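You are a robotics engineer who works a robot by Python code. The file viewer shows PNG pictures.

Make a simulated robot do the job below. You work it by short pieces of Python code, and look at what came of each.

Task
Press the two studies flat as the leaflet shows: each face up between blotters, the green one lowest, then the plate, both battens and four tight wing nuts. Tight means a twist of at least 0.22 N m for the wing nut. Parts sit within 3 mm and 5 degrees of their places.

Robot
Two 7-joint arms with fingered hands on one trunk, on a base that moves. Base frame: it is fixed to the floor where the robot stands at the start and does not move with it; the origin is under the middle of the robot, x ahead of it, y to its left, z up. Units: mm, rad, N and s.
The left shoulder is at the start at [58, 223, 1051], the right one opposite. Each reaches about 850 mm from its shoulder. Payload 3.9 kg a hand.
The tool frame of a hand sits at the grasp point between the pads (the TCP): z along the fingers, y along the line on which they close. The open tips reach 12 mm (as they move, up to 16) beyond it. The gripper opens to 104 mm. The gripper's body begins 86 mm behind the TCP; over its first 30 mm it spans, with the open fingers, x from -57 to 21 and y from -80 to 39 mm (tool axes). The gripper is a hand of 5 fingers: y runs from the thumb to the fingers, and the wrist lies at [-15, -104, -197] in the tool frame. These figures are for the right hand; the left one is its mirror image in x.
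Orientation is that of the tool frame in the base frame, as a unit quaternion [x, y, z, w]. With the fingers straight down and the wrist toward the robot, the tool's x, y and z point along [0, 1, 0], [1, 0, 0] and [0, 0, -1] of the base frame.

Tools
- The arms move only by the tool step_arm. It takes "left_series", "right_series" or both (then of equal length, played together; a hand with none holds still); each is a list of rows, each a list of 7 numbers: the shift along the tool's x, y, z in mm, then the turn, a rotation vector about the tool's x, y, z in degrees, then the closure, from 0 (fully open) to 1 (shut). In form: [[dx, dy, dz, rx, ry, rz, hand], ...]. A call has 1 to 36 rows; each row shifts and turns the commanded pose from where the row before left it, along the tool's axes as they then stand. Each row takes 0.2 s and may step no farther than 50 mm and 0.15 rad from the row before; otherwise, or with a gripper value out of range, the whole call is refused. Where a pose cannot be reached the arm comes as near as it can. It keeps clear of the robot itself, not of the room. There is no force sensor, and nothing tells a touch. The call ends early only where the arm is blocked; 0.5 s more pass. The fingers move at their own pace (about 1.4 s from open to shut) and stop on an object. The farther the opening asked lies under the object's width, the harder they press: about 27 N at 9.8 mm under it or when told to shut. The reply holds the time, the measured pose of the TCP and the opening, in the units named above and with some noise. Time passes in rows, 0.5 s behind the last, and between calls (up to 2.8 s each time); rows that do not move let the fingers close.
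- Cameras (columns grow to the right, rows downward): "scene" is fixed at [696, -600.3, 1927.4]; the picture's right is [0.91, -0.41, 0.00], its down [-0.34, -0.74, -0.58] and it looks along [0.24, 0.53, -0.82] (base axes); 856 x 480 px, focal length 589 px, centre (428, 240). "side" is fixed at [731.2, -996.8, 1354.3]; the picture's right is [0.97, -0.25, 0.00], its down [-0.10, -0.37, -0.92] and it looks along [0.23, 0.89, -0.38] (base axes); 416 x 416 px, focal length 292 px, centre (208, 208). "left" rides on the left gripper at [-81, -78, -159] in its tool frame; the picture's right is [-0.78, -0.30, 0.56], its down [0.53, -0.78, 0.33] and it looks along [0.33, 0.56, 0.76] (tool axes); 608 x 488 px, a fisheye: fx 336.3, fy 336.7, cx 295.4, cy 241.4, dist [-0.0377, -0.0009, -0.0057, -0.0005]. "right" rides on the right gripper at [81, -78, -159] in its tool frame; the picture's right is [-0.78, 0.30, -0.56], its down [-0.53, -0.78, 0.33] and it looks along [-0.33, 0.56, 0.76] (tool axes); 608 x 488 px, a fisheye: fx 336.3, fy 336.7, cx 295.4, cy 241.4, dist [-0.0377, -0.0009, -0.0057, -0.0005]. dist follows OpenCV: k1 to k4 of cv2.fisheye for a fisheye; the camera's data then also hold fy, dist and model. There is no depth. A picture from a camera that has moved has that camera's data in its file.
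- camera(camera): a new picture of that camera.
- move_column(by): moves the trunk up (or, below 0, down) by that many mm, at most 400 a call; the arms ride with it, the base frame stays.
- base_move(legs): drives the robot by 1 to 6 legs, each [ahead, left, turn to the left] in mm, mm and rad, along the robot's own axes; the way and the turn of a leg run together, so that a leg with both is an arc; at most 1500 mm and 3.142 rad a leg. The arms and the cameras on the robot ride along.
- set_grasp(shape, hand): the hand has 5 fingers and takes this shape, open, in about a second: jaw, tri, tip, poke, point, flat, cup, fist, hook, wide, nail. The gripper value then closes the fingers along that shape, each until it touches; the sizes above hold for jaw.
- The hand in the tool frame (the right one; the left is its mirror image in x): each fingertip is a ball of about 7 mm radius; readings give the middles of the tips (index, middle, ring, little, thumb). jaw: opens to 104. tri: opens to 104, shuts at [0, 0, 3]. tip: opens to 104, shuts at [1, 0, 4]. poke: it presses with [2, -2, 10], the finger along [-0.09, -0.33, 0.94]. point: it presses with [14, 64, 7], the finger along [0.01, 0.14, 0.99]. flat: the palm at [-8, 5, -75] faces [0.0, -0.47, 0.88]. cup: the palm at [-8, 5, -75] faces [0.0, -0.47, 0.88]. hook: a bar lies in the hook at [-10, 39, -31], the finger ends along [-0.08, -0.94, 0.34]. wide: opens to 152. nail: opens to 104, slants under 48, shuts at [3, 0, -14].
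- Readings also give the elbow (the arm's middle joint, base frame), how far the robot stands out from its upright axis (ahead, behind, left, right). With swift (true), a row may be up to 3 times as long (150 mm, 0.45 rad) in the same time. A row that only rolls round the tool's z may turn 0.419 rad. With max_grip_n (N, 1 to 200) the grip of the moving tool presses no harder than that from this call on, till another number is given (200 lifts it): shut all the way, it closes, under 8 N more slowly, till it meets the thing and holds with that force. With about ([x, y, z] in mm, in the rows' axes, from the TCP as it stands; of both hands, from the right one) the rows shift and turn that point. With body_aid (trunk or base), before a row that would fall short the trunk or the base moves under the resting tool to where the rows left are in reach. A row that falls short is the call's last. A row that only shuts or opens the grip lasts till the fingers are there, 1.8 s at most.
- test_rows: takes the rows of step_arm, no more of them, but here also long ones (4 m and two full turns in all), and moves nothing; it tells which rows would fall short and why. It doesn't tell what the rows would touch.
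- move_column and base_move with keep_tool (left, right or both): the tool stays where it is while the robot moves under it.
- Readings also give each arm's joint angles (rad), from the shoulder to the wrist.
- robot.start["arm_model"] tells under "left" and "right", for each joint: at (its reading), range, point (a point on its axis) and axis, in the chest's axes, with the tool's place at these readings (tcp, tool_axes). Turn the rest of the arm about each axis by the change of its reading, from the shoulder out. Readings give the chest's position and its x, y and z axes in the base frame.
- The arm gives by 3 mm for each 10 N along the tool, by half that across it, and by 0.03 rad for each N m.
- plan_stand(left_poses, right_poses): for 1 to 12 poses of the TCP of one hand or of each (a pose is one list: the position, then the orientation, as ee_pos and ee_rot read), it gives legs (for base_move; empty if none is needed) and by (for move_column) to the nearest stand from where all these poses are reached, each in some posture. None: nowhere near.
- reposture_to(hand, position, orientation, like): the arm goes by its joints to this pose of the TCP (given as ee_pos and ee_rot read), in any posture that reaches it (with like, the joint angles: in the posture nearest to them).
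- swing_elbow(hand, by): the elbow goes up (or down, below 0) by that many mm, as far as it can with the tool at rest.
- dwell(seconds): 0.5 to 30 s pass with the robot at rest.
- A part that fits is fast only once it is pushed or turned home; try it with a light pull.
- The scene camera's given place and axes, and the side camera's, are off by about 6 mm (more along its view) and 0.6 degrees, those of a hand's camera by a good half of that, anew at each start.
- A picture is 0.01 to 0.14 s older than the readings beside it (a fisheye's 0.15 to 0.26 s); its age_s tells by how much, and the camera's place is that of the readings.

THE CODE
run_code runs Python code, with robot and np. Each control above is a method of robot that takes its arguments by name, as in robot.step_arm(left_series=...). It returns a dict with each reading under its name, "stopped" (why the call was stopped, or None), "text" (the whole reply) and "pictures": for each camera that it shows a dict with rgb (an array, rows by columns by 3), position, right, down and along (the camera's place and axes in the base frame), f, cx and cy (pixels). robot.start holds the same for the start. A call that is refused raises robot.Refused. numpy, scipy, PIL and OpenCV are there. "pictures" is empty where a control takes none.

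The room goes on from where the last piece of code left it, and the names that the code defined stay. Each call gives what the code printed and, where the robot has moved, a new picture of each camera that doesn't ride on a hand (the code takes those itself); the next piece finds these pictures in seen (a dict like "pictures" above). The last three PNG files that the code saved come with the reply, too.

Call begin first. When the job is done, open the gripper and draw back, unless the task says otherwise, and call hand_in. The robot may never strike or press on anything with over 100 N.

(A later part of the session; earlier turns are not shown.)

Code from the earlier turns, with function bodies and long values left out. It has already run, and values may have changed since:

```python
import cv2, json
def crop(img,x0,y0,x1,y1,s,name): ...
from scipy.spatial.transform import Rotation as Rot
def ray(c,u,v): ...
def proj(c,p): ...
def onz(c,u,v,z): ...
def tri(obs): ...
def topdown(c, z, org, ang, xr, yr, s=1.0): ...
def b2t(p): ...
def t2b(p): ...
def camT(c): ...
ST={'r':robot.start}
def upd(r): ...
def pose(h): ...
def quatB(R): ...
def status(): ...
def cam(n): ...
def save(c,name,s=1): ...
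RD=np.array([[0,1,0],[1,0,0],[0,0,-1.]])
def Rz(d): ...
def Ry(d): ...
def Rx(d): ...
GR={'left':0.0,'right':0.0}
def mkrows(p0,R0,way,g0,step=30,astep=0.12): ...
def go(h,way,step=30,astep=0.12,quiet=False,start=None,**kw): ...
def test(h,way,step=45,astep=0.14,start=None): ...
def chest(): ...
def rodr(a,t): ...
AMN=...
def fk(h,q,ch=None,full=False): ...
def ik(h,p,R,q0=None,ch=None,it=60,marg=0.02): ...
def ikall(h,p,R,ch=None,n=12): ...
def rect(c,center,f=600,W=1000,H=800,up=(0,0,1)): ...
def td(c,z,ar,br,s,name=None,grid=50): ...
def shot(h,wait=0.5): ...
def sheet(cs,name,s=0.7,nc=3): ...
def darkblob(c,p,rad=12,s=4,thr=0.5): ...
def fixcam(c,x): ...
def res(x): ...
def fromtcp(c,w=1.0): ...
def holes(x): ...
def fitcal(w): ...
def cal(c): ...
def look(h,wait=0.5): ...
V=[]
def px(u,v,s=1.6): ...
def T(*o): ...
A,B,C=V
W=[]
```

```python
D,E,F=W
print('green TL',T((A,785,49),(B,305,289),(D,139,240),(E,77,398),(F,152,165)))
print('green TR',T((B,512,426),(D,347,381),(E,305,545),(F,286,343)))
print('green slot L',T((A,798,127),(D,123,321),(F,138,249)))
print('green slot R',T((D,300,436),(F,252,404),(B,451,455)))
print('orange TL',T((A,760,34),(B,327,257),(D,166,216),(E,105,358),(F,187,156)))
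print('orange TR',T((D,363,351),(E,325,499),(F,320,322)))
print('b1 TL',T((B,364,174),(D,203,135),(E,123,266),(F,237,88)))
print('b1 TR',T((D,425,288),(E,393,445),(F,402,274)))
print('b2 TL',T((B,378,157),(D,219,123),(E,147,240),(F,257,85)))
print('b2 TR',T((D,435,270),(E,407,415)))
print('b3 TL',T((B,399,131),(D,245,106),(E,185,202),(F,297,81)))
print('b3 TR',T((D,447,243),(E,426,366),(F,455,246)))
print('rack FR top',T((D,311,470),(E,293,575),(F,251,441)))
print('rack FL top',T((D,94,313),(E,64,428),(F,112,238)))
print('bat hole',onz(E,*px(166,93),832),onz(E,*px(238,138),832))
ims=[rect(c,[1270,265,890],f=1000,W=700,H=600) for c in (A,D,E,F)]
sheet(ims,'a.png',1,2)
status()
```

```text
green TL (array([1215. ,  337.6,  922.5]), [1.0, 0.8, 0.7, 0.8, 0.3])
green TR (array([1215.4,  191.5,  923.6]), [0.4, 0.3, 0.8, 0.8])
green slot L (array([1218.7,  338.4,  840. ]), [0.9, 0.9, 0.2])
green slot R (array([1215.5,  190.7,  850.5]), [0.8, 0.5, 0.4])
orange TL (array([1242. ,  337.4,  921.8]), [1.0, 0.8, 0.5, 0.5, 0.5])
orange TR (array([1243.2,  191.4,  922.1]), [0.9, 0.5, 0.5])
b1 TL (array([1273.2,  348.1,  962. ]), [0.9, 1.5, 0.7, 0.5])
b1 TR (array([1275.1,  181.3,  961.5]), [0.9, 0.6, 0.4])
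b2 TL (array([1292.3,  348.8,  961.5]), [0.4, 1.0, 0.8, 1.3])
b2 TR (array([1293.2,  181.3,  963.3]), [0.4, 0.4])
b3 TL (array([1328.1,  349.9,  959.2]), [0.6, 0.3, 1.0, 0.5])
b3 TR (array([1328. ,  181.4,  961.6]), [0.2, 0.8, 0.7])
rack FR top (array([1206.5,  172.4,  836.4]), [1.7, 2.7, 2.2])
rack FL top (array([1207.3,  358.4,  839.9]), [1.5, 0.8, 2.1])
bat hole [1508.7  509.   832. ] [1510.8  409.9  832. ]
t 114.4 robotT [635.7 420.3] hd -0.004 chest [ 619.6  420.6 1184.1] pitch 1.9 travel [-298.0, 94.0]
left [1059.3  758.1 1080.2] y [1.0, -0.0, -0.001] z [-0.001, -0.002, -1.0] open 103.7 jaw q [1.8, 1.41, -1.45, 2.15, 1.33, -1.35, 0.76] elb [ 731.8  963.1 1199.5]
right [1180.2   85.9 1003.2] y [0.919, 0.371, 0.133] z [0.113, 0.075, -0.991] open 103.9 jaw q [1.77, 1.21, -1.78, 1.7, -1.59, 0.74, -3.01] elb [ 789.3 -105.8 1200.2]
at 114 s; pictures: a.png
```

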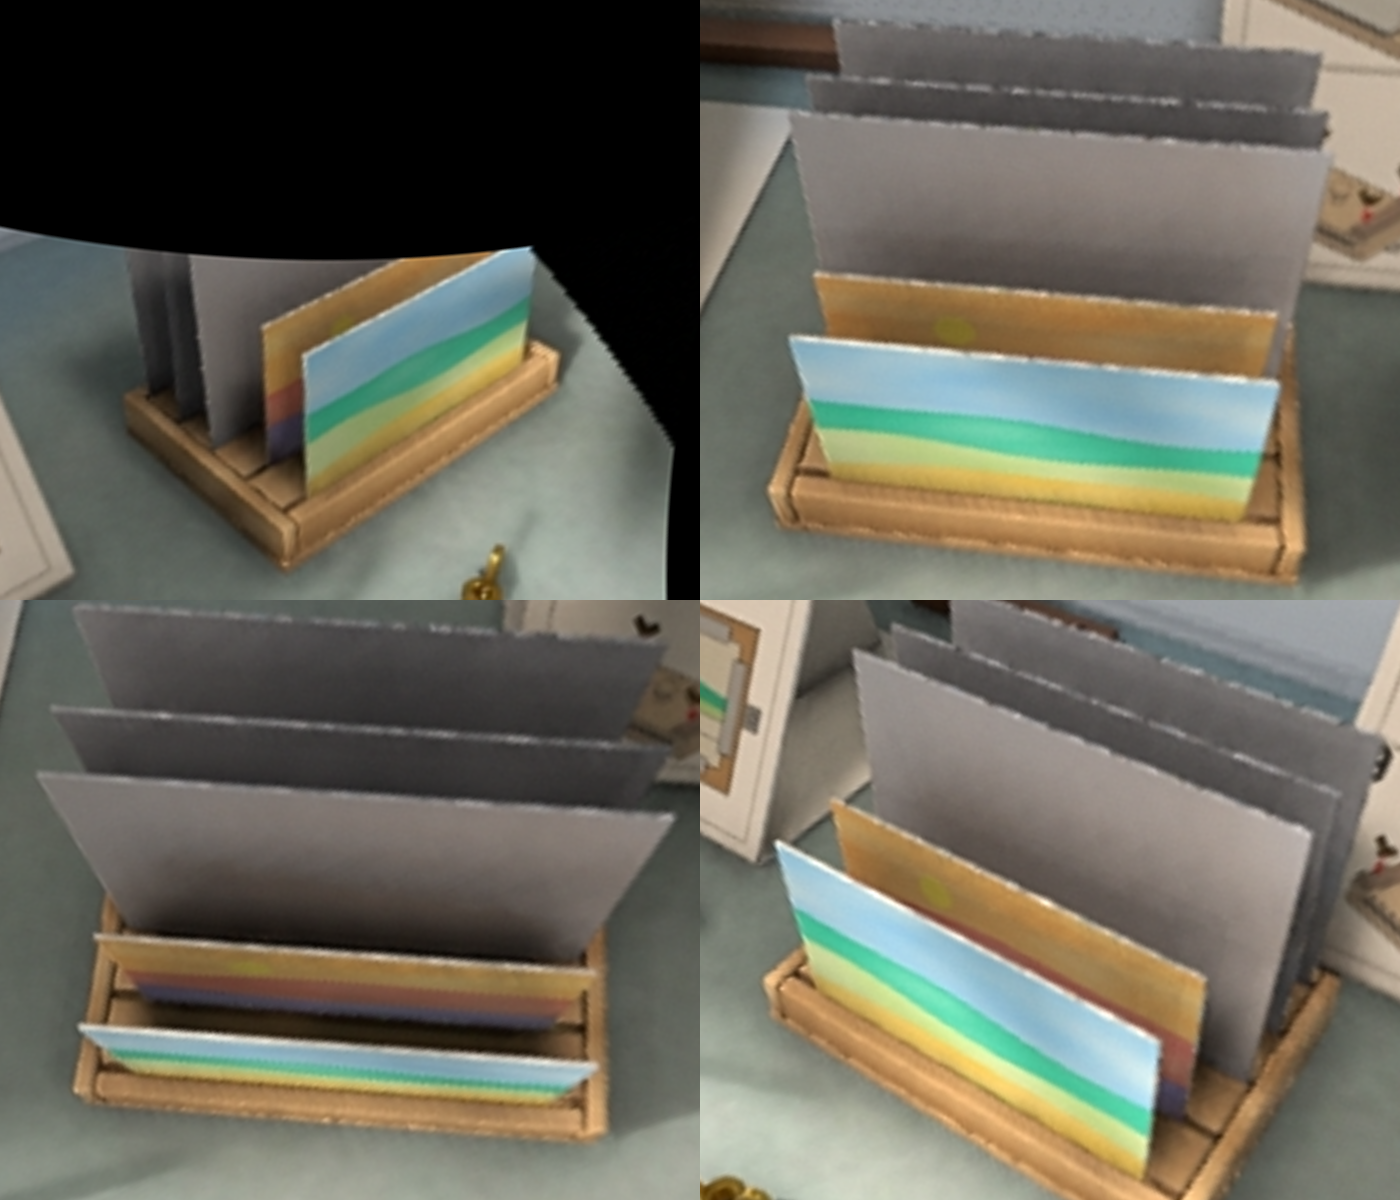

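```python
print(ST['r']['text'][:600])
go('right',([1100,150,1080],RD))
go('left',([1080,600,1080],RD))
def grip(h,g,**kw):
    r=upd(robot.step_arm(**{h+'_series':[[0,0,0,0,0,0,float(g)]]},**kw)); GR[h]=g; return r
def shape(h,s):
    r=upd(robot.set_grasp(shape=s,hand=h)); GR[h]=0.0; return r
shape('left','wide')
for g in (0,0.05,0.1,0.2,0.3,0.37,0.45,0.6):
    r=grip('left',g); print(g,r['time_s'],r['left_opening'],r['left_fingertips'],pose('left')[0])
grip('left',0.1)
shape('right','jaw')
for g in (0.5,0.7,0.8,0.85,0.9,0.95,1):
    r=grip('right',g); print(g,r['time_s'],r['right_opening'],r['right_fingertips'],pose('right')[0])
```

```text
time_s: 114.4
left_ee_pos: [1220.2, 456.0, 1080.2]
left_ee_rot: [0.794, 0.608, -0.001, 0.0]
left_opening: 103.7
left_shape: jaw
left_fingertips: [[-6.5, 57.9, 2.7], [10.9, 59.5, 4.3], [28.1, 60.4, -0.1], [43.4, 56.7, -19.6], [-0.1, -59.0, 2.1]]
left_joint angles: [1.803, 1.41, -1.449, 2.147, 1.332, -1.347, 0.764]
left_elbow: [957.4, 739.3, 1199.5]
right_ee_pos: [1161.8, -224.5, 1003.2]
right_ee_rot: [0.661, 0.747, 0.059, 0.034]
right_opening: 103.9
right_shape: jaw
right_fingertips: [[5.9, 58.2, 2.5], [-10.6, 59.3, 4.8], [-28.7, 58.8, -0.2], [-42.5, 57.4, -18.8], [0.1, -58.6, 2.2]]
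right_joint
right at [1099.7  149.7 1079.1] err [-0.3 -0.3 -0.9] aerr [-0.2 -0.4  0.3] open 103.9
left at [1081.9  600.4 1079.9] err [ 1.9  0.4 -0.1] aerr [ 0.5 -0.1  0.1] open 103.7
0 119.6 151.1 [[-5.5, 82.0, -13.4], [10.9, 83.5, -13.2], [28.1, 83.0, -17.1], [46.7, 77.4, -37.8], [-0.8, -82.6, -14.2]] [1081.5  601.7 1079.7]
0.05 121.0 144.8 [[-5.9, 77.9, -11.6], [10.9, 79.6, -10.3], [27.8, 79.6, -13.0], [44.9, 75.2, -35.0], [-0.2, -79.9, -10.7]] [1081.5  601.7 1079.6]
0.1 122.3 136.6 [[-6.2, 73.5, -6.9], [11.1, 74.5, -6.8], [27.3, 76.3, -11.9], [44.2, 71.9, -32.2], [1.5, -73.6, -5.8]] [1081.5  601.7 1079.7]
0.2 123.6 122.7 [[-6.8, 67.3, -1.3], [10.9, 68.4, -0.6], [27.0, 67.6, -5.2], [43.1, 64.4, -25.5], [-0.1, -68.5, -4.2]] [1081.5  601.7 1079.7]
0.3 125.0 105.8 [[-6.2, 56.9, 3.1], [10.8, 58.6, 2.8], [26.7, 60.5, 0.1], [43.7, 56.9, -18.7], [0.0, -59.0, 2.3]] [1081.5  601.7 1079.6]
0.37 125.9 97.2 [[-5.9, 54.8, 4.3], [10.2, 54.4, 3.9], [27.9, 55.3, 0.3], [43.3, 55.1, -17.9], [-0.1, -55.1, 2.2]] [1081.5  601.7 1079.7]
0.45 127.3 88.4 [[-6.3, 48.4, 5.3], [10.2, 48.7, 4.3], [27.4, 50.2, 1.7], [42.6, 49.7, -15.4], [-0.4, -50.2, 2.8]] [1081.5  601.7 1079.6]
0.6 128.8 58.9 [[-6.2, 36.7, 3.5], [10.2, 37.1, 3.9], [28.1, 36.9, -0.1], [41.9, 37.0, -11.3], [-0.7, -37.7, 3.5]] [1081.5  601.7 1079.6]
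0.5 133.1 51.3 [[5.4, 32.8, 4.7], [-10.7, 33.2, 4.1], [-27.5, 34.1, 0.5], [-42.6, 36.2, -12.1], [0.4, -32.8, 3.2]] [1099.5  148.6 1079.7]
0.7 134.5 30.0 [[6.1, 20.6, 4.1], [-11.7, 22.1, 2.9], [-26.6, 23.2, -0.3], [-43.5, 24.9, -12.2], [-0.4, -22.0, 2.2]] [1099.5  148.7 1079.6]
0.8 135.6 21.3 [[6.2, 16.3, 2.6], [-10.9, 17.6, 4.2], [-26.6, 18.0, 0.6], [-42.9, 20.1, -12.0], [-0.8, -14.9, 1.9]] [1099.4  148.7 1079.6]
0.85 136.6 16.1 [[6.5, 13.8, 3.9], [-11.0, 13.4, 3.5], [-27.4, 14.7, 0.3], [-42.7, 17.8, -11.9], [-0.1, -15.2, 3.0]] [1099.5  148.7 1079.6]
0.9 137.5 12.4 [[6.5, 12.1, 4.2], [-10.9, 12.3, 2.7], [-27.0, 12.7, 0.3], [-42.6, 15.4, -12.9], [0.0, -12.6, 2.1]] [1099.5  148.7 1079.6]
0.95 138.4 5.9 [[6.5, 9.1, 3.8], [-10.9, 9.2, 3.1], [-27.5, 10.4, 0.6], [-42.8, 12.8, -11.3], [0.1, -8.1, 1.8]] [1099.5  148.7 1079.6]
1 139.4 0.1 [[5.9, 3.7, 4.3], [-10.6, 1.7, 3.1], [-26.7, 4.4, -0.4], [-42.0, 5.2, -11.8], [-0.5, -3.2, 2.0]] [1099.5  148.7 1079.6]
at 140 s; pictures: scene, side
```

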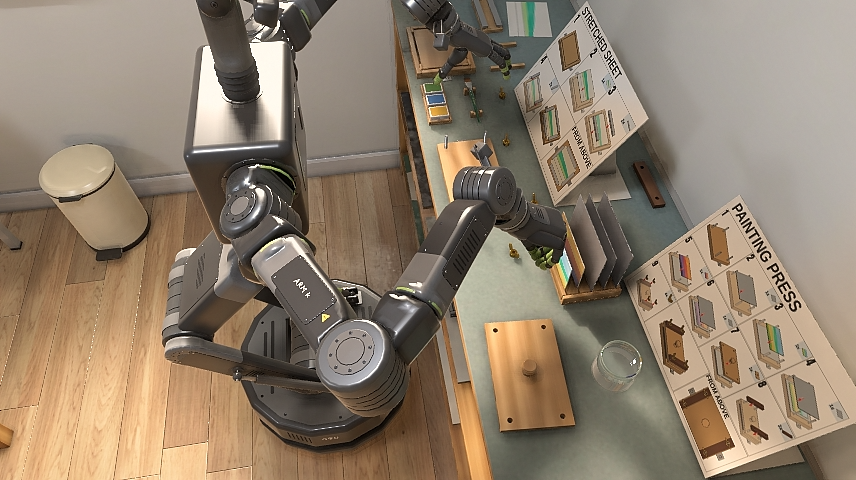

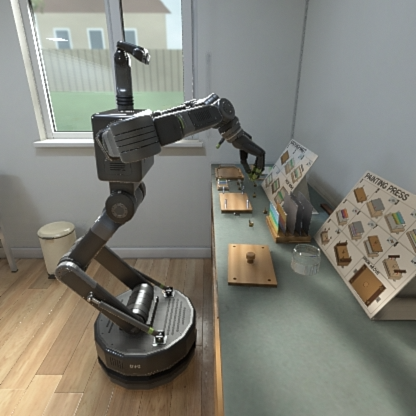

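```python
def margin(h,q):
    rg=AMN[h]['rg']; return float(np.min(np.minimum(q-rg[:,0],rg[:,1]-q)))
RL_FROM_R=Rot.from_euler('x',90,degrees=True).as_matrix()  # left tool axes in right tool frame: y=-z_r, z=+y_r
RL_FROM_R=np.array([[1,0,0],[0,0,1],[0,-1,0.]])
print(RL_FROM_R@[0,1,0],RL_FROM_R@[0,0,1])
out=[]
for a in (1050,1100,1150):
 for b in (330,400,470):
  for z in (1000,1060):
   for yaw in (-60,-40,-20,0):
    for tilt in (0,15,30,45):
        Rr=Rz(yaw)@Ry(tilt)@RD; Rl=Rr@RL_FROM_R
        pl=np.array([a,b,z]); pr=pl+Rr@np.array([-60,-7,-58])
        qr,e,an=ik('right',pr,Rr,it=30); 
        if e>1 or an>.5: continue
        ql,e,an=ik('left',pl,Rl,it=30)
        if e>1 or an>.5: continue
        out.append((min(margin('left',ql),margin('right',qr)),a,b,z,yaw,tilt,np.round(qr,2).tolist(),np.round(ql,2).tolist()))
out.sort(reverse=True)
for o in out[:15]: print(o)
print(len(out))
```

```text
[ 0.  0. -1.] [0. 1. 0.]
(0.5079845740114497, 1150, 330, 1000, -20, 15, [1.95, 0.62, -1.75, 1.7, -1.67, 1.5, -1.73], [1.25, 0.24, -1.94, 1.75, -0.9, -1.48, 1.99])
(0.4895997776684773, 1100, 400, 1000, -60, 45, [1.86, 0.63, -1.67, 1.71, -1.24, 1.52, -1.03], [1.2, 0.82, -1.47, 2.02, 0.16, -0.17, 1.09])
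(0.48659697591735185, 1150, 400, 1000, -20, 15, [1.93, 0.43, -1.73, 1.62, -1.66, 1.52, -1.62], [1.17, 0.48, -1.85, 1.88, -1.02, -1.37, 2.0])
(0.48538417689624724, 1100, 470, 1000, -60, 45, [1.84, 0.44, -1.65, 1.63, -1.25, 1.5, -0.92], [1.25, 1.01, -1.53, 2.03, 0.36, 0.01, 0.92])
(0.47324761669339765, 1150, 470, 1000, -60, 45, [1.82, 0.36, -1.65, 1.39, -1.25, 1.53, -1.07], [1.42, 0.92, -1.7, 1.83, 0.59, 0.13, 0.78])
(0.4665563110265598, 1150, 470, 1000, -20, 15, [1.92, 0.24, -1.71, 1.49, -1.65, 1.54, -1.56], [1.08, 0.7, -1.74, 1.97, -1.14, -1.23, 2.06])
(0.4610577563210867, 1150, 400, 1000, -60, 45, [1.83, 0.54, -1.68, 1.48, -1.25, 1.55, -1.17], [1.29, 0.75, -1.53, 1.82, 0.35, -0.05, 0.96])
(0.45942631240809884, 1100, 330, 1000, -60, 45, [1.88, 0.8, -1.71, 1.74, -1.24, 1.55, -1.17], [1.22, 0.61, -1.5, 1.95, 0.05, -0.32, 1.2])
(0.45855913135273796, 1150, 330, 1000, -20, 30, [1.9, 0.55, -1.75, 1.39, -1.43, 1.55, -1.97], [1.35, 0.27, -1.88, 1.89, -0.54, -1.4, 1.87])
(0.45302940847678186, 1150, 400, 1000, -20, 30, [1.89, 0.38, -1.73, 1.32, -1.42, 1.55, -1.87], [1.28, 0.51, -1.81, 2.02, -0.64, -1.29, 1.84])
(0.4482537191827287, 1100, 400, 1000, -20, 15, [1.96, 0.49, -1.71, 1.82, -1.64, 1.56, -1.48], [1.18, 0.47, -1.95, 2.02, -1.04, -1.51, 1.92])
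(0.4388889686189985, 1150, 330, 1000, -60, 45, [1.85, 0.69, -1.71, 1.51, -1.25, 1.57, -1.29], [1.27, 0.56, -1.5, 1.76, 0.2, -0.18, 1.09])
(0.43458229619972766, 1150, 330, 1000, -20, 0, [1.97, 0.64, -1.77, 1.96, -1.94, 1.53, -1.48], [1.15, 0.18, -1.96, 1.53, -1.2, -1.57, 2.14])
(0.43182820458507787, 1150, 400, 1000, -20, 0, [1.95, 0.43, -1.75, 1.86, -1.91, 1.58, -1.38], [1.09, 0.4, -1.87, 1.67, -1.34, -1.49, 2.16])
(0.42255288608094443, 1100, 330, 1000, -20, 30, [1.93, 0.65, -1.74, 1.63, -1.43, 1.56, -1.83], [1.37, 0.24, -1.96, 2.02, -0.53, -1.58, 1.86])
279
at 140 s; pictures: none, as the robot has not moved
```

```python
def go(h,way,step=30,astep=0.12,quiet=False,start=None,**kw):
    if isinstance(way,tuple): way=[way]
    p0,R0=start if start is not None else pose(h)
    rows,p,R,g=mkrows(p0,R0,way,GR[h],step,astep)
    for i in range(0,len(rows),36):
        r=upd(robot.step_arm(**{h+'_series':rows[i:i+36]},**kw))
        GR[h]=rows[i:i+36][-1][6]
        extra=[l for l in r['text'].split('\n') if l.split(':')[0] not in r and l.strip()]
        if extra: print('NOTE',extra)
        if r.get('stopped') or any('short' in l for l in extra): break
    pm,Rm=pose(h)
    ae=np.degrees(Rot.from_matrix(Rm@R.T).as_rotvec())
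    if not quiet: print(h,'at',pm,'err',pm-p,'aerr',ae,'open',r[h+'_opening'])
    if np.linalg.norm(pm-p)>15 or np.linalg.norm(ae)>5 or r.get('stopped'): raise RuntimeError('off target %s %s'%(pm-p,ae))
    return r
HR=Rz(-40)@Ry(25)@RD; HL=HR@RL_FROM_R; HP=np.array([1090,420,1050.])
grip('right',0.97); grip('left',0.1)
pr=HP+HR@np.array([-60,-7,-58])
w=[(HP+HL@[30,0,-120],HL)]
test('left',w); go('left',w)
test('right',(pr,HR)); go('right',(pr,HR))
c1=look('right');c2=look('left')
test('left',(HP,HL))
save(c1,'a.png',1.6);save(c2,'b.png',1.6);status()
```

```text
left hand would fall short: row 5, 6, 7, 8, 9, 10 (row 5: joint 4 at its end (1 is at the shoulder); short by 11.0 mm and 0.122 rad; the last pose is in reach with the trunk moved by 50.0 mm; with body_aid the robot looks for a place from which the rows are in reach)
left fingertips at the last pose, as now bent (base frame): [[1132.0, 204.0, 1172.0], [1146.0, 212.0, 1171.0], [1159.0, 224.0, 1173.0], [1160.0, 250.0, 1178.0], [1100.0, 259.0, 1034.0]]
left at [1058.5  564.  1087.5] err [ 32.6  51.1 -13.2] aerr [13.4 36.7 21.1] open 136.8
Traceback (most recent call last):
  File "code26", line 21, in <module>
    test('left',w); go('left',w)
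                    ~~^^^^^^^^^^
  File "code26", line 15, in go
    if np.linalg.norm(pm-p)>15 or np.linalg.norm(ae)>5 or r.get('stopped'): raise RuntimeError('off target %s %s'%(pm-p,ae))
                                                                            ^^^^^^^^^^^^^^^^^^^^^^^^^^^^^^^^^^^^^^^^^^^^^^^^
RuntimeError: off target [ 32.6  51.1 -13.2] [13.4 36.7 21.1]
at 144 s; pictures: scene, side
```

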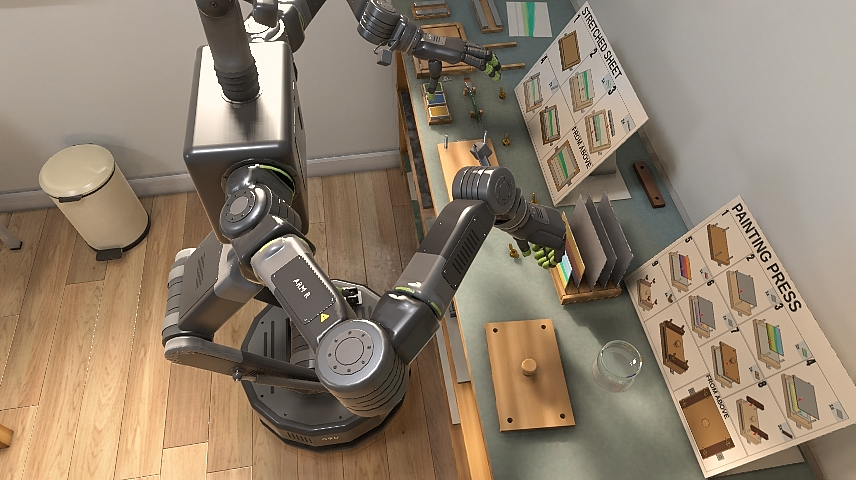

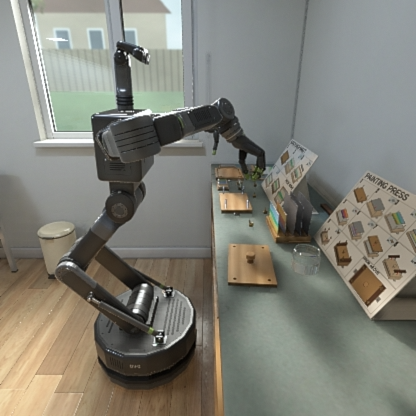

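```python
def go(h,way,step=30,astep=0.12,quiet=False,start=None,check=True,**kw):
    if isinstance(way,tuple): way=[way]
    p0,R0=start if start is not None else pose(h)
    rows,p,R,g=mkrows(p0,R0,way,GR[h],step,astep)
    for i in range(0,len(rows),36):
        ch_=rows[i:i+36]
        if check:
            t=robot.test_rows(**{h+'_series':ch_},**({'about':kw['about']} if 'about' in kw else {}))['text']
            if 'every row is in reach' not in t: raise RuntimeError('not moved: '+t.split('\n')[0])
        r=upd(robot.step_arm(**{h+'_series':ch_},**kw))
        GR[h]=ch_[-1][6]
        extra=[l for l in r['text'].split('\n') if l.split(':')[0] not in r and l.strip()]
        if extra: print('NOTE',extra)
        if r.get('stopped'): break
    pm,Rm=pose(h)
    ae=np.degrees(Rot.from_matrix(Rm@R.T).as_rotvec())
    if not quiet: print(h,'at',pm,'err',pm-p,'aerr',ae,'open',r[h+'_opening'])
    if np.linalg.norm(pm-p)>15 or np.linalg.norm(ae)>5 or r.get('stopped'): raise RuntimeError('off target %s %s'%(pm-p,ae))
    return r
HP=np.array([1170,380,1040.])
pr=HP+HR@np.array([-60,-7,-58])
go('left',(HP+HL@[30,0,-110],HL))
go('right',(pr,HR))
c1=look('right');c2=look('left')
test('left',(HP,HL))
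save(c1,'a.png',1.6);save(c2,'b.png',1.6);status()
```

```text
left at [1114.4  464.6 1085.6] err [ 1.4 -2.5 -0.9] aerr [0.1 0.1 0. ] open 136.8
right at [1146.2  322.6 1095. ] err [ 0.9  0.2 -0.5] aerr [0.3 0.2 0. ] open 1.5
every row is in reach
left fingertips at the last pose, as now bent (base frame): [[1235.0, 38.0, 1113.0], [1250.0, 47.0, 1112.0], [1262.0, 59.0, 1114.0], [1264.0, 85.0, 1120.0], [1204.0, 94.0, 974.0]]
t 149.8 robotT [635.7 420.3] hd -0.004 chest [ 619.5  421.6 1184.2] pitch 1.9 travel [-298.0, 94.0]
left [1114.8  467.5 1085.4] y [0.329, -0.274, 0.904] z [0.692, -0.581, -0.429] open 136.8 wide q [1.04, 0.97, -1.33, 2.24, -0.76, -0.56, 1.89] elb [ 832.6  900.  1084. ]
right [1146.1  322.4 1094.9] y [0.693, -0.58, -0.429] z [-0.327, 0.277, -0.903] open 1.5 jaw q [1.96, 0.43, -1.7, 1.43, -1.46, 1.67, -1.48] elb [ 943.8   78.3 1286.6]
at 150 s; pictures: scene, side, a.png, b.png
```

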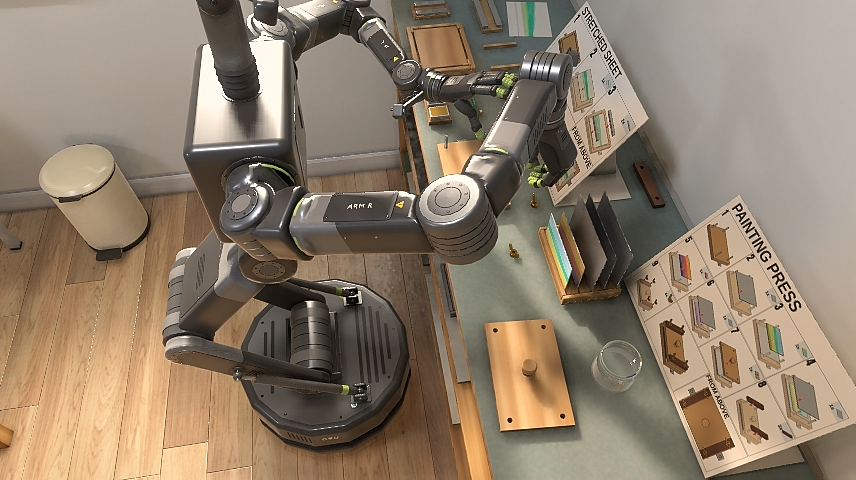

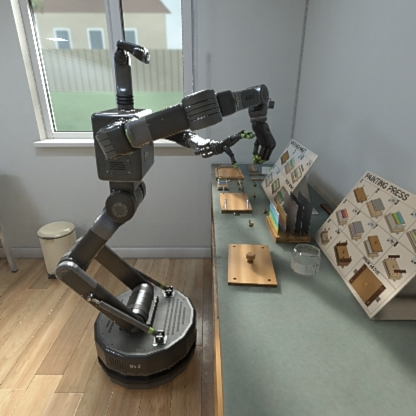

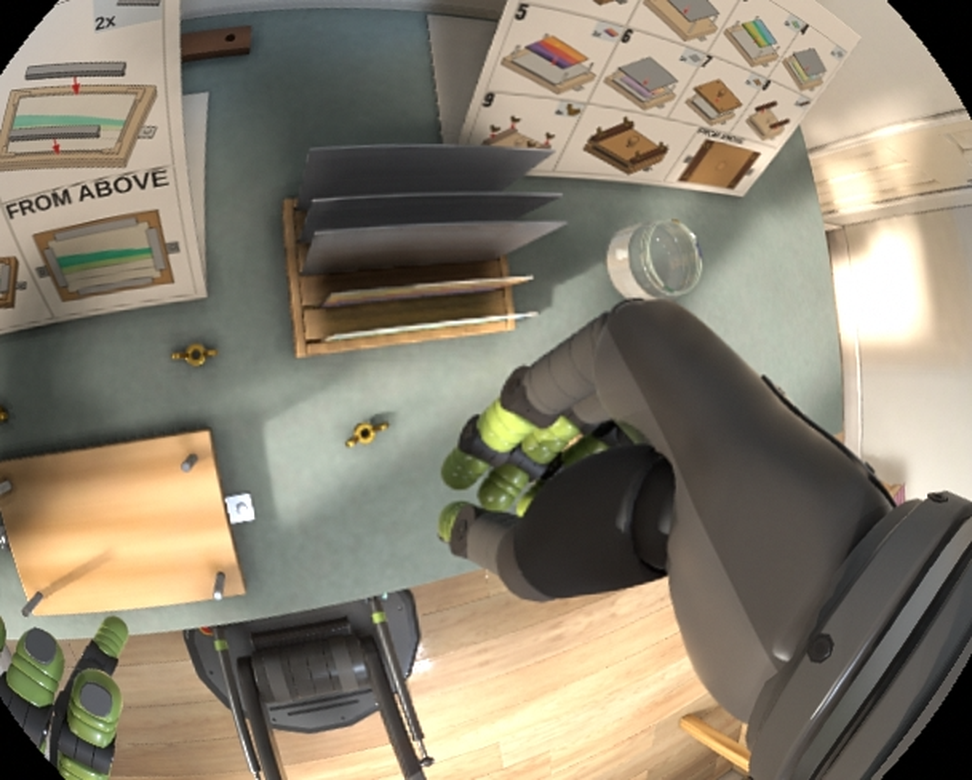

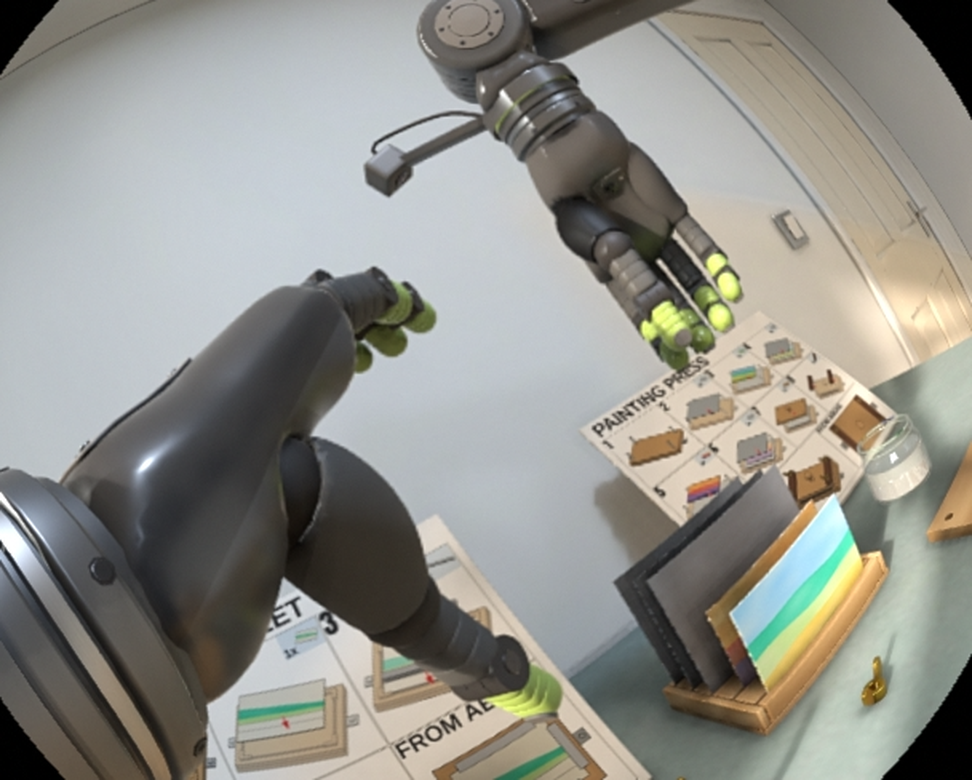

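```python
go('left',(HP,HL),step=20)
c1=look('right');c2=look('left')
save(np.hstack([c1['rgb'],c2['rgb']]),'a.png',1.2)
go('left',(HP+HL@[30,0,-110],HL),step=20)
# profile of right hand: its x axis toward left camera
cl=look('left')
pr2=np.array([1170,330,1070.]); d=cl['position']-pr2; print(d)
Rr=Rz(15)@Ry(10)@RD
try:
    go('right',(pr2,Rr))
except Exception as e: print(e)
grip('right',0.88)
cl=look('left'); p,R=pose('right'); print('view dir in right tool',R.T@(cl['position']-p))
save(rect(cl,p+R@[0,0,-40],f=1300,W=800,H=900,up=-R[:,2]),'b.png')
```

```text
left at [1168.7  381.  1040.5] err [-1.3  1.   0.5] aerr [-0.  -0.1 -0.1] open 136.8
left at [1111.2  465.8 1087.4] err [-1.7 -1.3  0.9] aerr [-0.1 -0.2 -0.2] open 136.8
[-242.   186.7   13.3]
right at [1170.3  330.7 1069.9] err [ 0.3  0.7 -0.1] aerr [-0.2 -0.1 -0.1] open 1.5
view dir in right tool [ 240.2 -186.4   17. ]
at 160 s; pictures: scene, side, a.png, b.png
```

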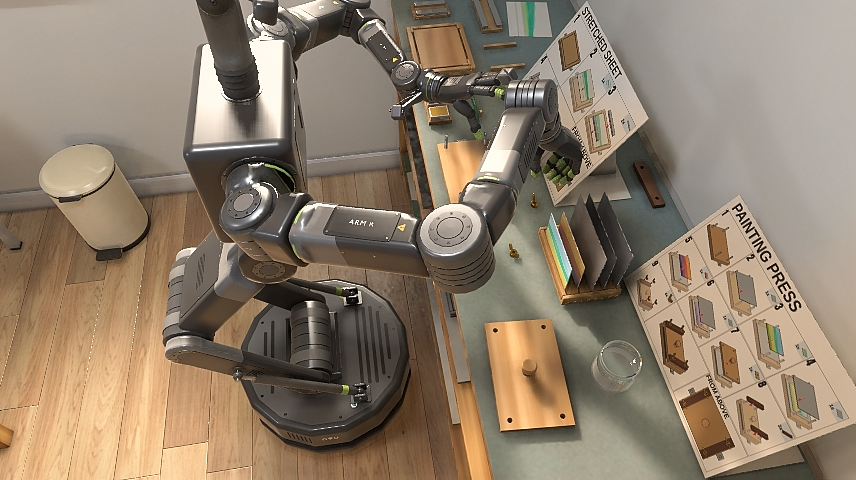

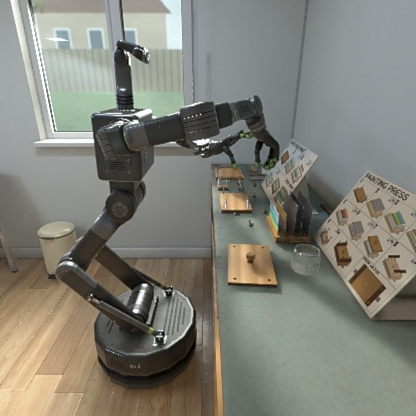

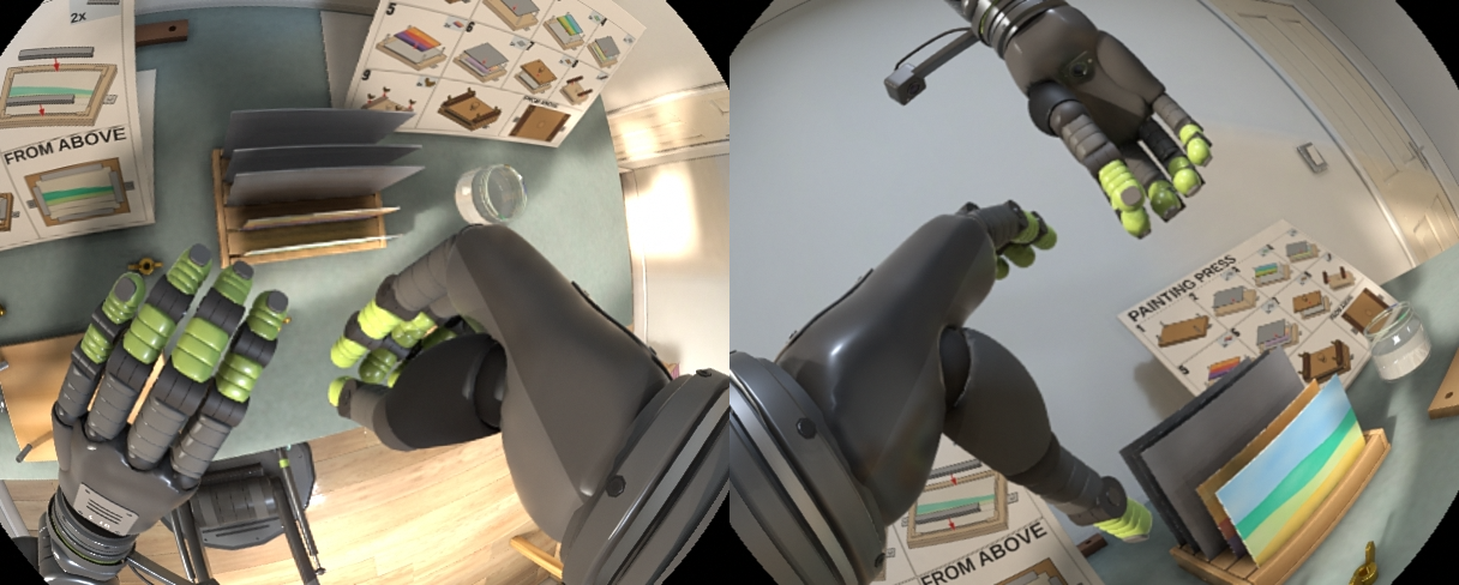

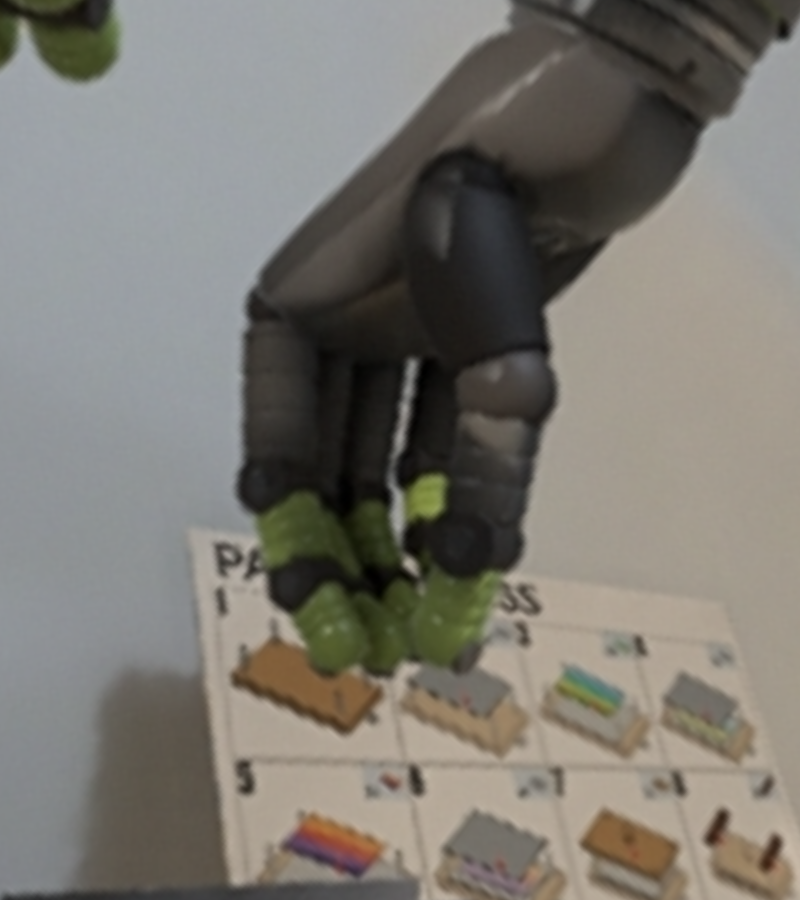

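```python
def settle(h,p,R,tol=0.8,n=2,**kw):
    for i in range(n):
        pm,Rm=pose(h)
        if np.linalg.norm(pm-p)<tol and np.degrees(Rot.from_matrix(Rm@R.T).magnitude())<0.25: break
        go(h,(p,R),quiet=True,**kw)
    pm,Rm=pose(h); print(h,'settled',pm,'err',pm-np.array(p),'aerr',np.degrees(Rot.from_matrix(Rm@R.T).as_rotvec()))
def draw(c,polys,name=None,s=2,col=(255,0,0),box=None):
    im=cv2.resize(np.asarray(c['rgb']),None,fx=s,fy=s,interpolation=cv2.INTER_CUBIC)
    for P_ in polys:
        P_=np.array(P_,float)
        if P_.ndim==1:
            uv=(proj(c,P_)+.5)*s-.5; cv2.circle(im,tuple(int(round(x)) for x in uv),3,col,1); continue
        for i in range(len(P_)-1):
            seg=np.linspace(P_[i],P_[i+1],30); uv=(proj(c,seg)+.5)*s-.5
            for x in uv: cv2.circle(im,tuple(int(round(y)) for y in x),0,col,1)
    if box: im=im[int(box[1]*s):int(box[3]*s),int(box[0]*s):int(box[2]*s)]
    if name: save(im,name)
    return im
go('left',(HP+HL@[50,0,-130],HL))
grip('right',0.87)
go('right',[([1230,220,1060],RD),([1327,216,1010],RD),([1327,216,985],RD)])
settle('right',[1327,216,985],RD)
c=look('right')
draw(c,[[[1328,349,961],[1328,181.4,961]],[[1292.5,349,961.5],[1293,181.3,961.5]],[[1273.5,348,961.5],[1275,181.3,961.5]]],'a.png')
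status()
```

```text
left at [1112.4  493.  1094. ] err [ 0.5 -1.1 -0.9] aerr [ 0.  -0.1 -0.2] open 136.8
right at [1326.6  215.6  985.7] err [-0.4 -0.4  0.7] aerr [-0.1  0.1  0.1] open 11.2
right settled [1328.5  214.7  985.4] err [ 1.5 -1.3  0.4] aerr [-0.1  0.1  0.1]
t 164.8 robotT [635.7 420.3] hd -0.004 chest [ 620.2  418.4 1185.4] pitch 1.9 travel [-298.0, 94.0]
left [1112.3  493.3 1094.1] y [0.322, -0.272, 0.907] z [0.693, -0.584, -0.422] open 136.8 wide q [0.99, 1.05, -1.25, 2.25, -0.8, -0.49, 1.96] elb [ 810.2  917.7 1088. ]
right [1328.5  214.8  985.5] y [1.0, 0.003, -0.001] z [-0.001, -0.002, -1.0] open 11.2 jaw q [1.66, 0.48, -1.7, 1.04, -1.86, 0.98, -2.46] elb [ 954.    61.  1201.2]
at 165 s; pictures: scene, side, a.png
```

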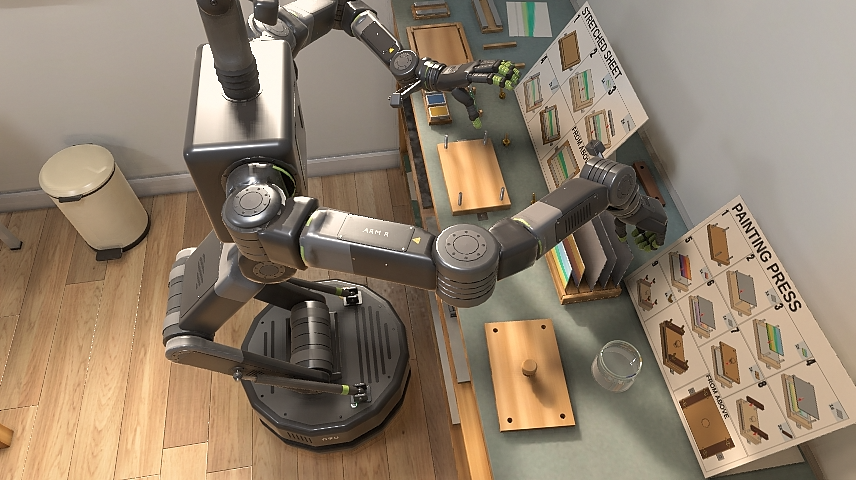

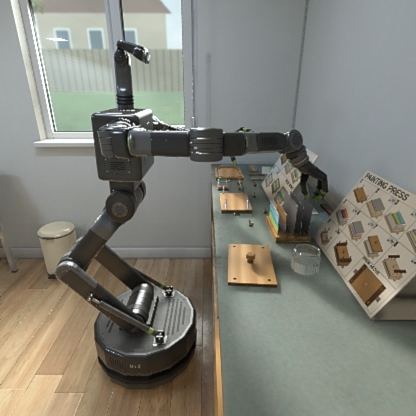

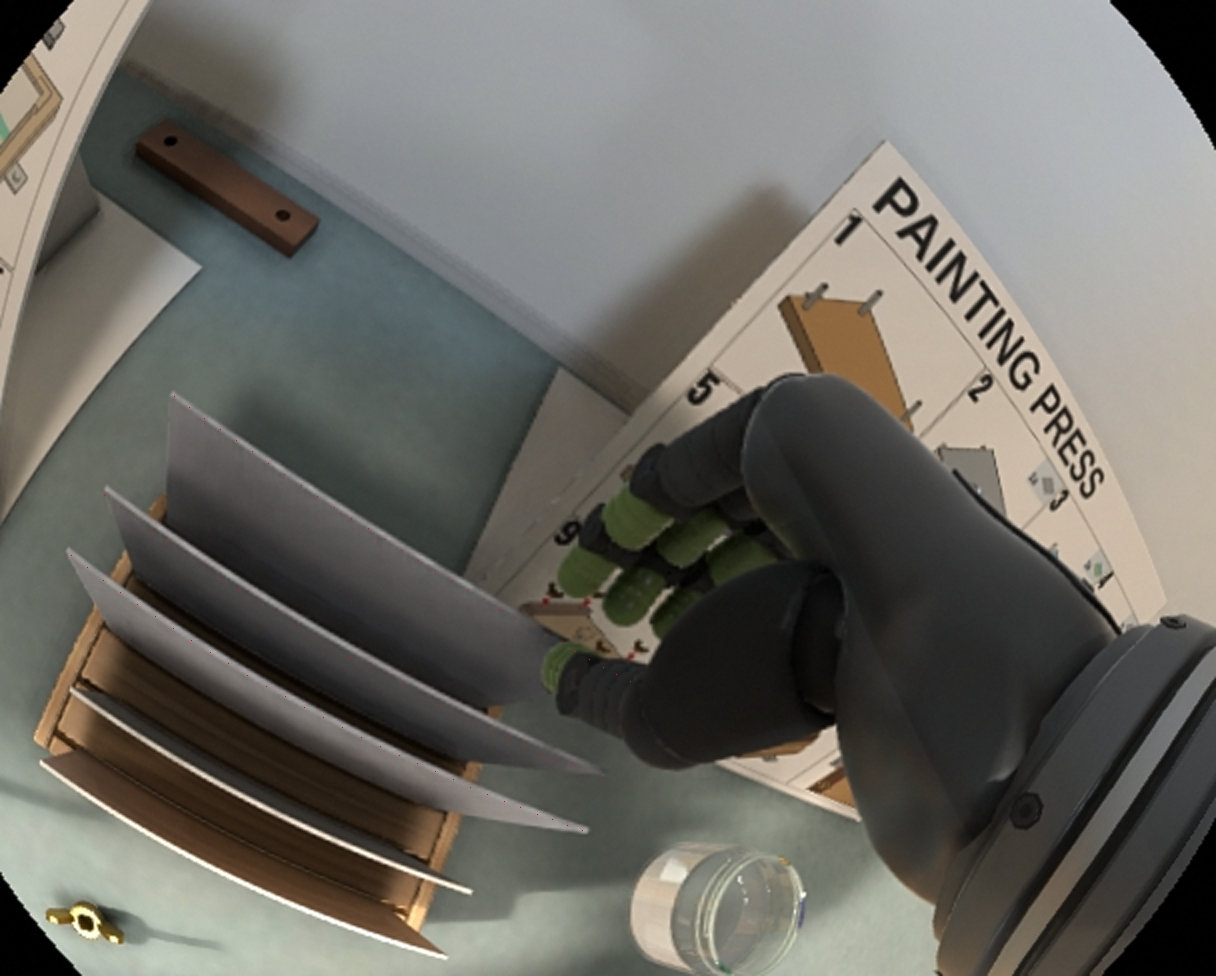

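```python
def draw(c,polys,name=None,s=2,col=(255,0,0),box=None):
    im=cv2.resize(np.asarray(c['rgb']),None,fx=s,fy=s,interpolation=cv2.INTER_CUBIC)
    for P_ in polys:
        P_=np.array(P_,float)
        if P_.ndim==1:
            uv=(proj(c,P_)+.5)*s-.5; cv2.circle(im,tuple(int(round(x)) for x in uv),3,col,1); continue
        for i in range(len(P_)-1):
            seg=np.linspace(P_[i],P_[i+1],30); uv=(proj(c,seg)+.5)*s-.5
            cv2.polylines(im,[np.round(uv*16).astype(np.int32)],False,col,1,cv2.LINE_AA,4)
    if box: im=im[int(box[1]*s):int(box[3]*s),int(box[0]*s):int(box[2]*s)]
    if name: save(im,name)
    return im
ref=c
g0=cv2.cvtColor(np.asarray(ref['rgb']),cv2.COLOR_RGB2GRAY)
pts=np.array([[86,197],[53,244],[34,274],[293,415],[141,107],[430,112]],np.float32).reshape(-1,1,2)
for i in range(7):
    rows=[[0,0,-15,0,0,0,GR['right']]]
    upd(robot.step_arm(right_series=rows)); 
    upd(robot.step_arm(right_series=[[0,0,15,0,0,0,GR['right']]]))
    c=look('right'); g=cv2.cvtColor(np.asarray(c['rgb']),cv2.COLOR_RGB2GRAY)
    p1,st_,_=cv2.calcOpticalFlowPyrLK(g0,g,pts,None,winSize=(15,15))
    print(pose('right')[0],'cam',c['position'],'fk',fk('right',ST['r']['right_joint angles'])[0],np.round((p1-pts).reshape(-1,2),1).tolist())
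```

```text
[1329.1  215.1  984.6] cam [1255.9  298.4 1139.4] fk [1327.4  213.6  987.2] [[-0.30000001192092896, 0.6000000238418579], [-0.30000001192092896, 0.4000000059604645], [0.0, 0.30000001192092896], [-1.0, -0.10000000149011612], [-0.10000000149011612, 0.4000000059604645], [-0.6000000238418579, 0.6000000238418579]]
[1327.1  215.1  986.6] cam [1253.9  298.6 1141.3] fk [1326.2  213.1  988. ] [[0.20000000298023224, -0.5], [1.0, -0.699999988079071], [1.2999999523162842, -1.2999999523162842], [-1.5, -1.899999976158142], [0.20000000298023224, 0.4000000059604645], [-2.0, 0.5]]
[1327.9  215.9  984.9] cam [1254.7  298.6 1139.6] fk [1325.9  211.9  987.4] [[0.4000000059604645, -1.2999999523162842], [0.5, -2.0], [0.6000000238418579, -2.299999952316284], [-1.600000023841858, -2.5999999046325684], [0.10000000149011612, -0.20000000298023224], [-1.7000000476837158, -0.5]]
[1327.7  215.   984.9] cam [1254.8  298.1 1139.9] fk [1327.1  214.1  987.6] [[-0.6000000238418579, -0.30000001192092896], [-0.699999988079071, -0.6000000238418579], [-0.4000000059604645, -0.699999988079071], [-1.600000023841858, -1.0], [-0.4000000059604645, 0.0], [-1.399999976158142, -0.20000000298023224]]
[1328.5  215.2  983.8] cam [1255.5  298.2 1138.6] fk [1327.   215.   985.7] [[-0.10000000149011612, -0.4000000059604645], [0.10000000149011612, -0.20000000298023224], [-0.0, -0.5], [-0.5, -0.6000000238418579], [0.0, 0.0], [-0.4000000059604645, 0.0]]
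[1328.5  212.9  984.7] cam [1255.2  296.5 1139.6] fk [1326.7  214.1  985. ] [[-0.699999988079071, -0.8999999761581421], [-1.100000023841858, -1.2999999523162842], [-0.6000000238418579, -0.800000011920929], [-1.399999976158142, -0.699999988079071], [-0.4000000059604645, -0.6000000238418579], [-0.5, -0.800000011920929]]
[1326.9  214.8  984.5] cam [1253.8  297.9 1138.9] fk [1325.8  213.9  984.2] [[1.600000023841858, -2.4000000953674316], [0.699999988079071, -3.0], [0.6000000238418579, -2.5], [0.800000011920929, -2.0999999046325684], [0.699999988079071, -1.2999999523162842], [0.800000011920929, -1.7000000476837158]]
at 177 s; pictures: scene, side
```

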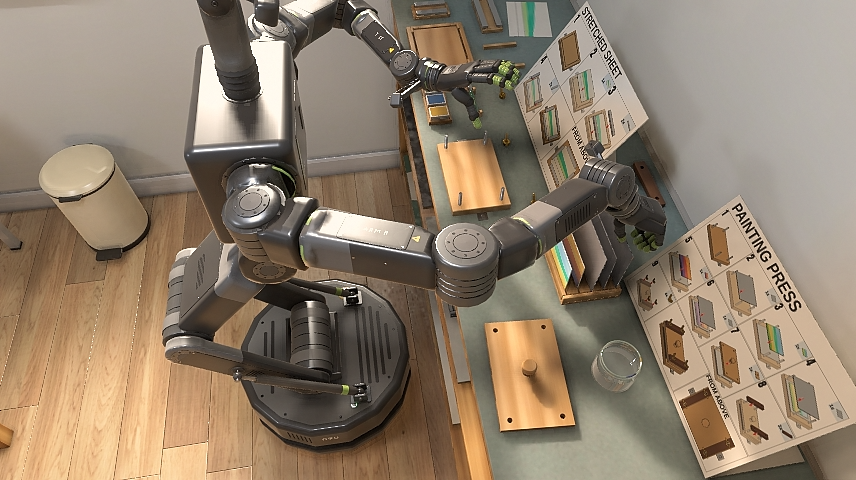

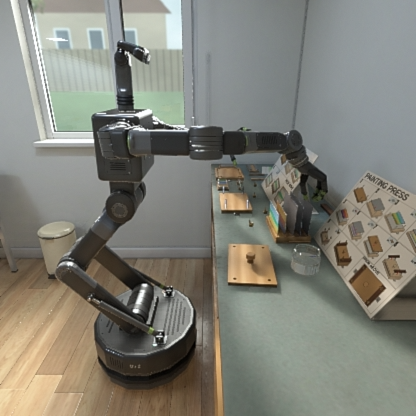

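```python
CMD={}
def resync(h=None):
    for k in ([h] if h else ['left','right']): CMD[k]=pose(k)
resync()
CMD['right']=(np.array([1328.0,214.9,984.9]),CMD['right'][1])
def blend(h,gain):
    p,R=CMD[h]; pm,Rm=pose(h)
    CMD[h]=(p+gain*(pm-p),Rot.from_rotvec(gain*Rot.from_matrix(Rm@R.T).as_rotvec()).as_matrix()@R)
def go(h,way,step=30,astep=0.12,quiet=False,check=True,gain=0.3,tol=12,**kw):
    if isinstance(way,tuple): way=[way]
    p0,R0=CMD[h]
    rows,p,R,g=mkrows(p0,R0,way,GR[h],step,astep)
    for i in range(0,len(rows),36):
        ch_=rows[i:i+36]
        if check:
            t=robot.test_rows(**{h+'_series':ch_})['text']
            if 'every row is in reach' not in t:
                if i: resync(h)
                raise RuntimeError('not moved: '+t.split('\n')[0])
        r=upd(robot.step_arm(**{h+'_series':ch_},**kw))
        GR[h]=ch_[-1][6]
        extra=[l for l in r['text'].split('\n') if l.split(':')[0] not in r and l.strip()]
        if extra: print('NOTE',extra)
        if r.get('stopped'): break
    pm,Rm=pose(h); CMD[h]=(p,R)
    ae=np.degrees(Rot.from_matrix(Rm@R.T).as_rotvec())
    if not quiet: print(h,'at',pm,'err',pm-p,'aerr',ae,'open',r[h+'_opening'])
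    if np.linalg.norm(pm-p)>tol or np.linalg.norm(ae)>5 or r.get('stopped'):
        resync(h); raise RuntimeError('off target %s %s'%(pm-p,ae))
    blend(h,gain)
    return r
def tips(h): return np.array(ST['r'][h+'_fingertips'])
go('right',([1327,215,954],RD),step=8)
c1=look('right')
r=grip('right',1.0,max_grip_n=10); print(r['right_opening'],tips('right').tolist(),pose('right')[0])
c2=look('right')
go('right',([1325,215,985],RD),step=6,gain=0); print(tips('right').tolist())
c3=look('right')
sheet([x['rgb'][150:488,0:420] for x in (c1,c2,c3)],'a.png',1.6,2)
```

```text
right at [1327.5  213.6  954. ] err [ 0.5 -1.4 -0. ] aerr [ 0.4  0.1 -0.3] open 11.2
0.0 [[6.3, 3.6, 3.9], [-11.6, 4.9, 4.3], [-28.1, 4.1, 0.7], [-43.5, 2.0, -11.9], [-0.5, -7.9, 3.0]] [1327.3  213.6  954.2]
right at [1325.5  215.3  983.6] err [ 0.5  0.3 -1.4] aerr [ 0.3 -0.2 -0.4] open 0.0
[[7.6, 4.6, 4.6], [-11.0, 4.3, 3.6], [-27.1, 1.6, 0.1], [-42.8, 1.6, -12.2], [1.3, -7.9, 3.4]]
at 183 s; pictures: scene, side, a.png
```

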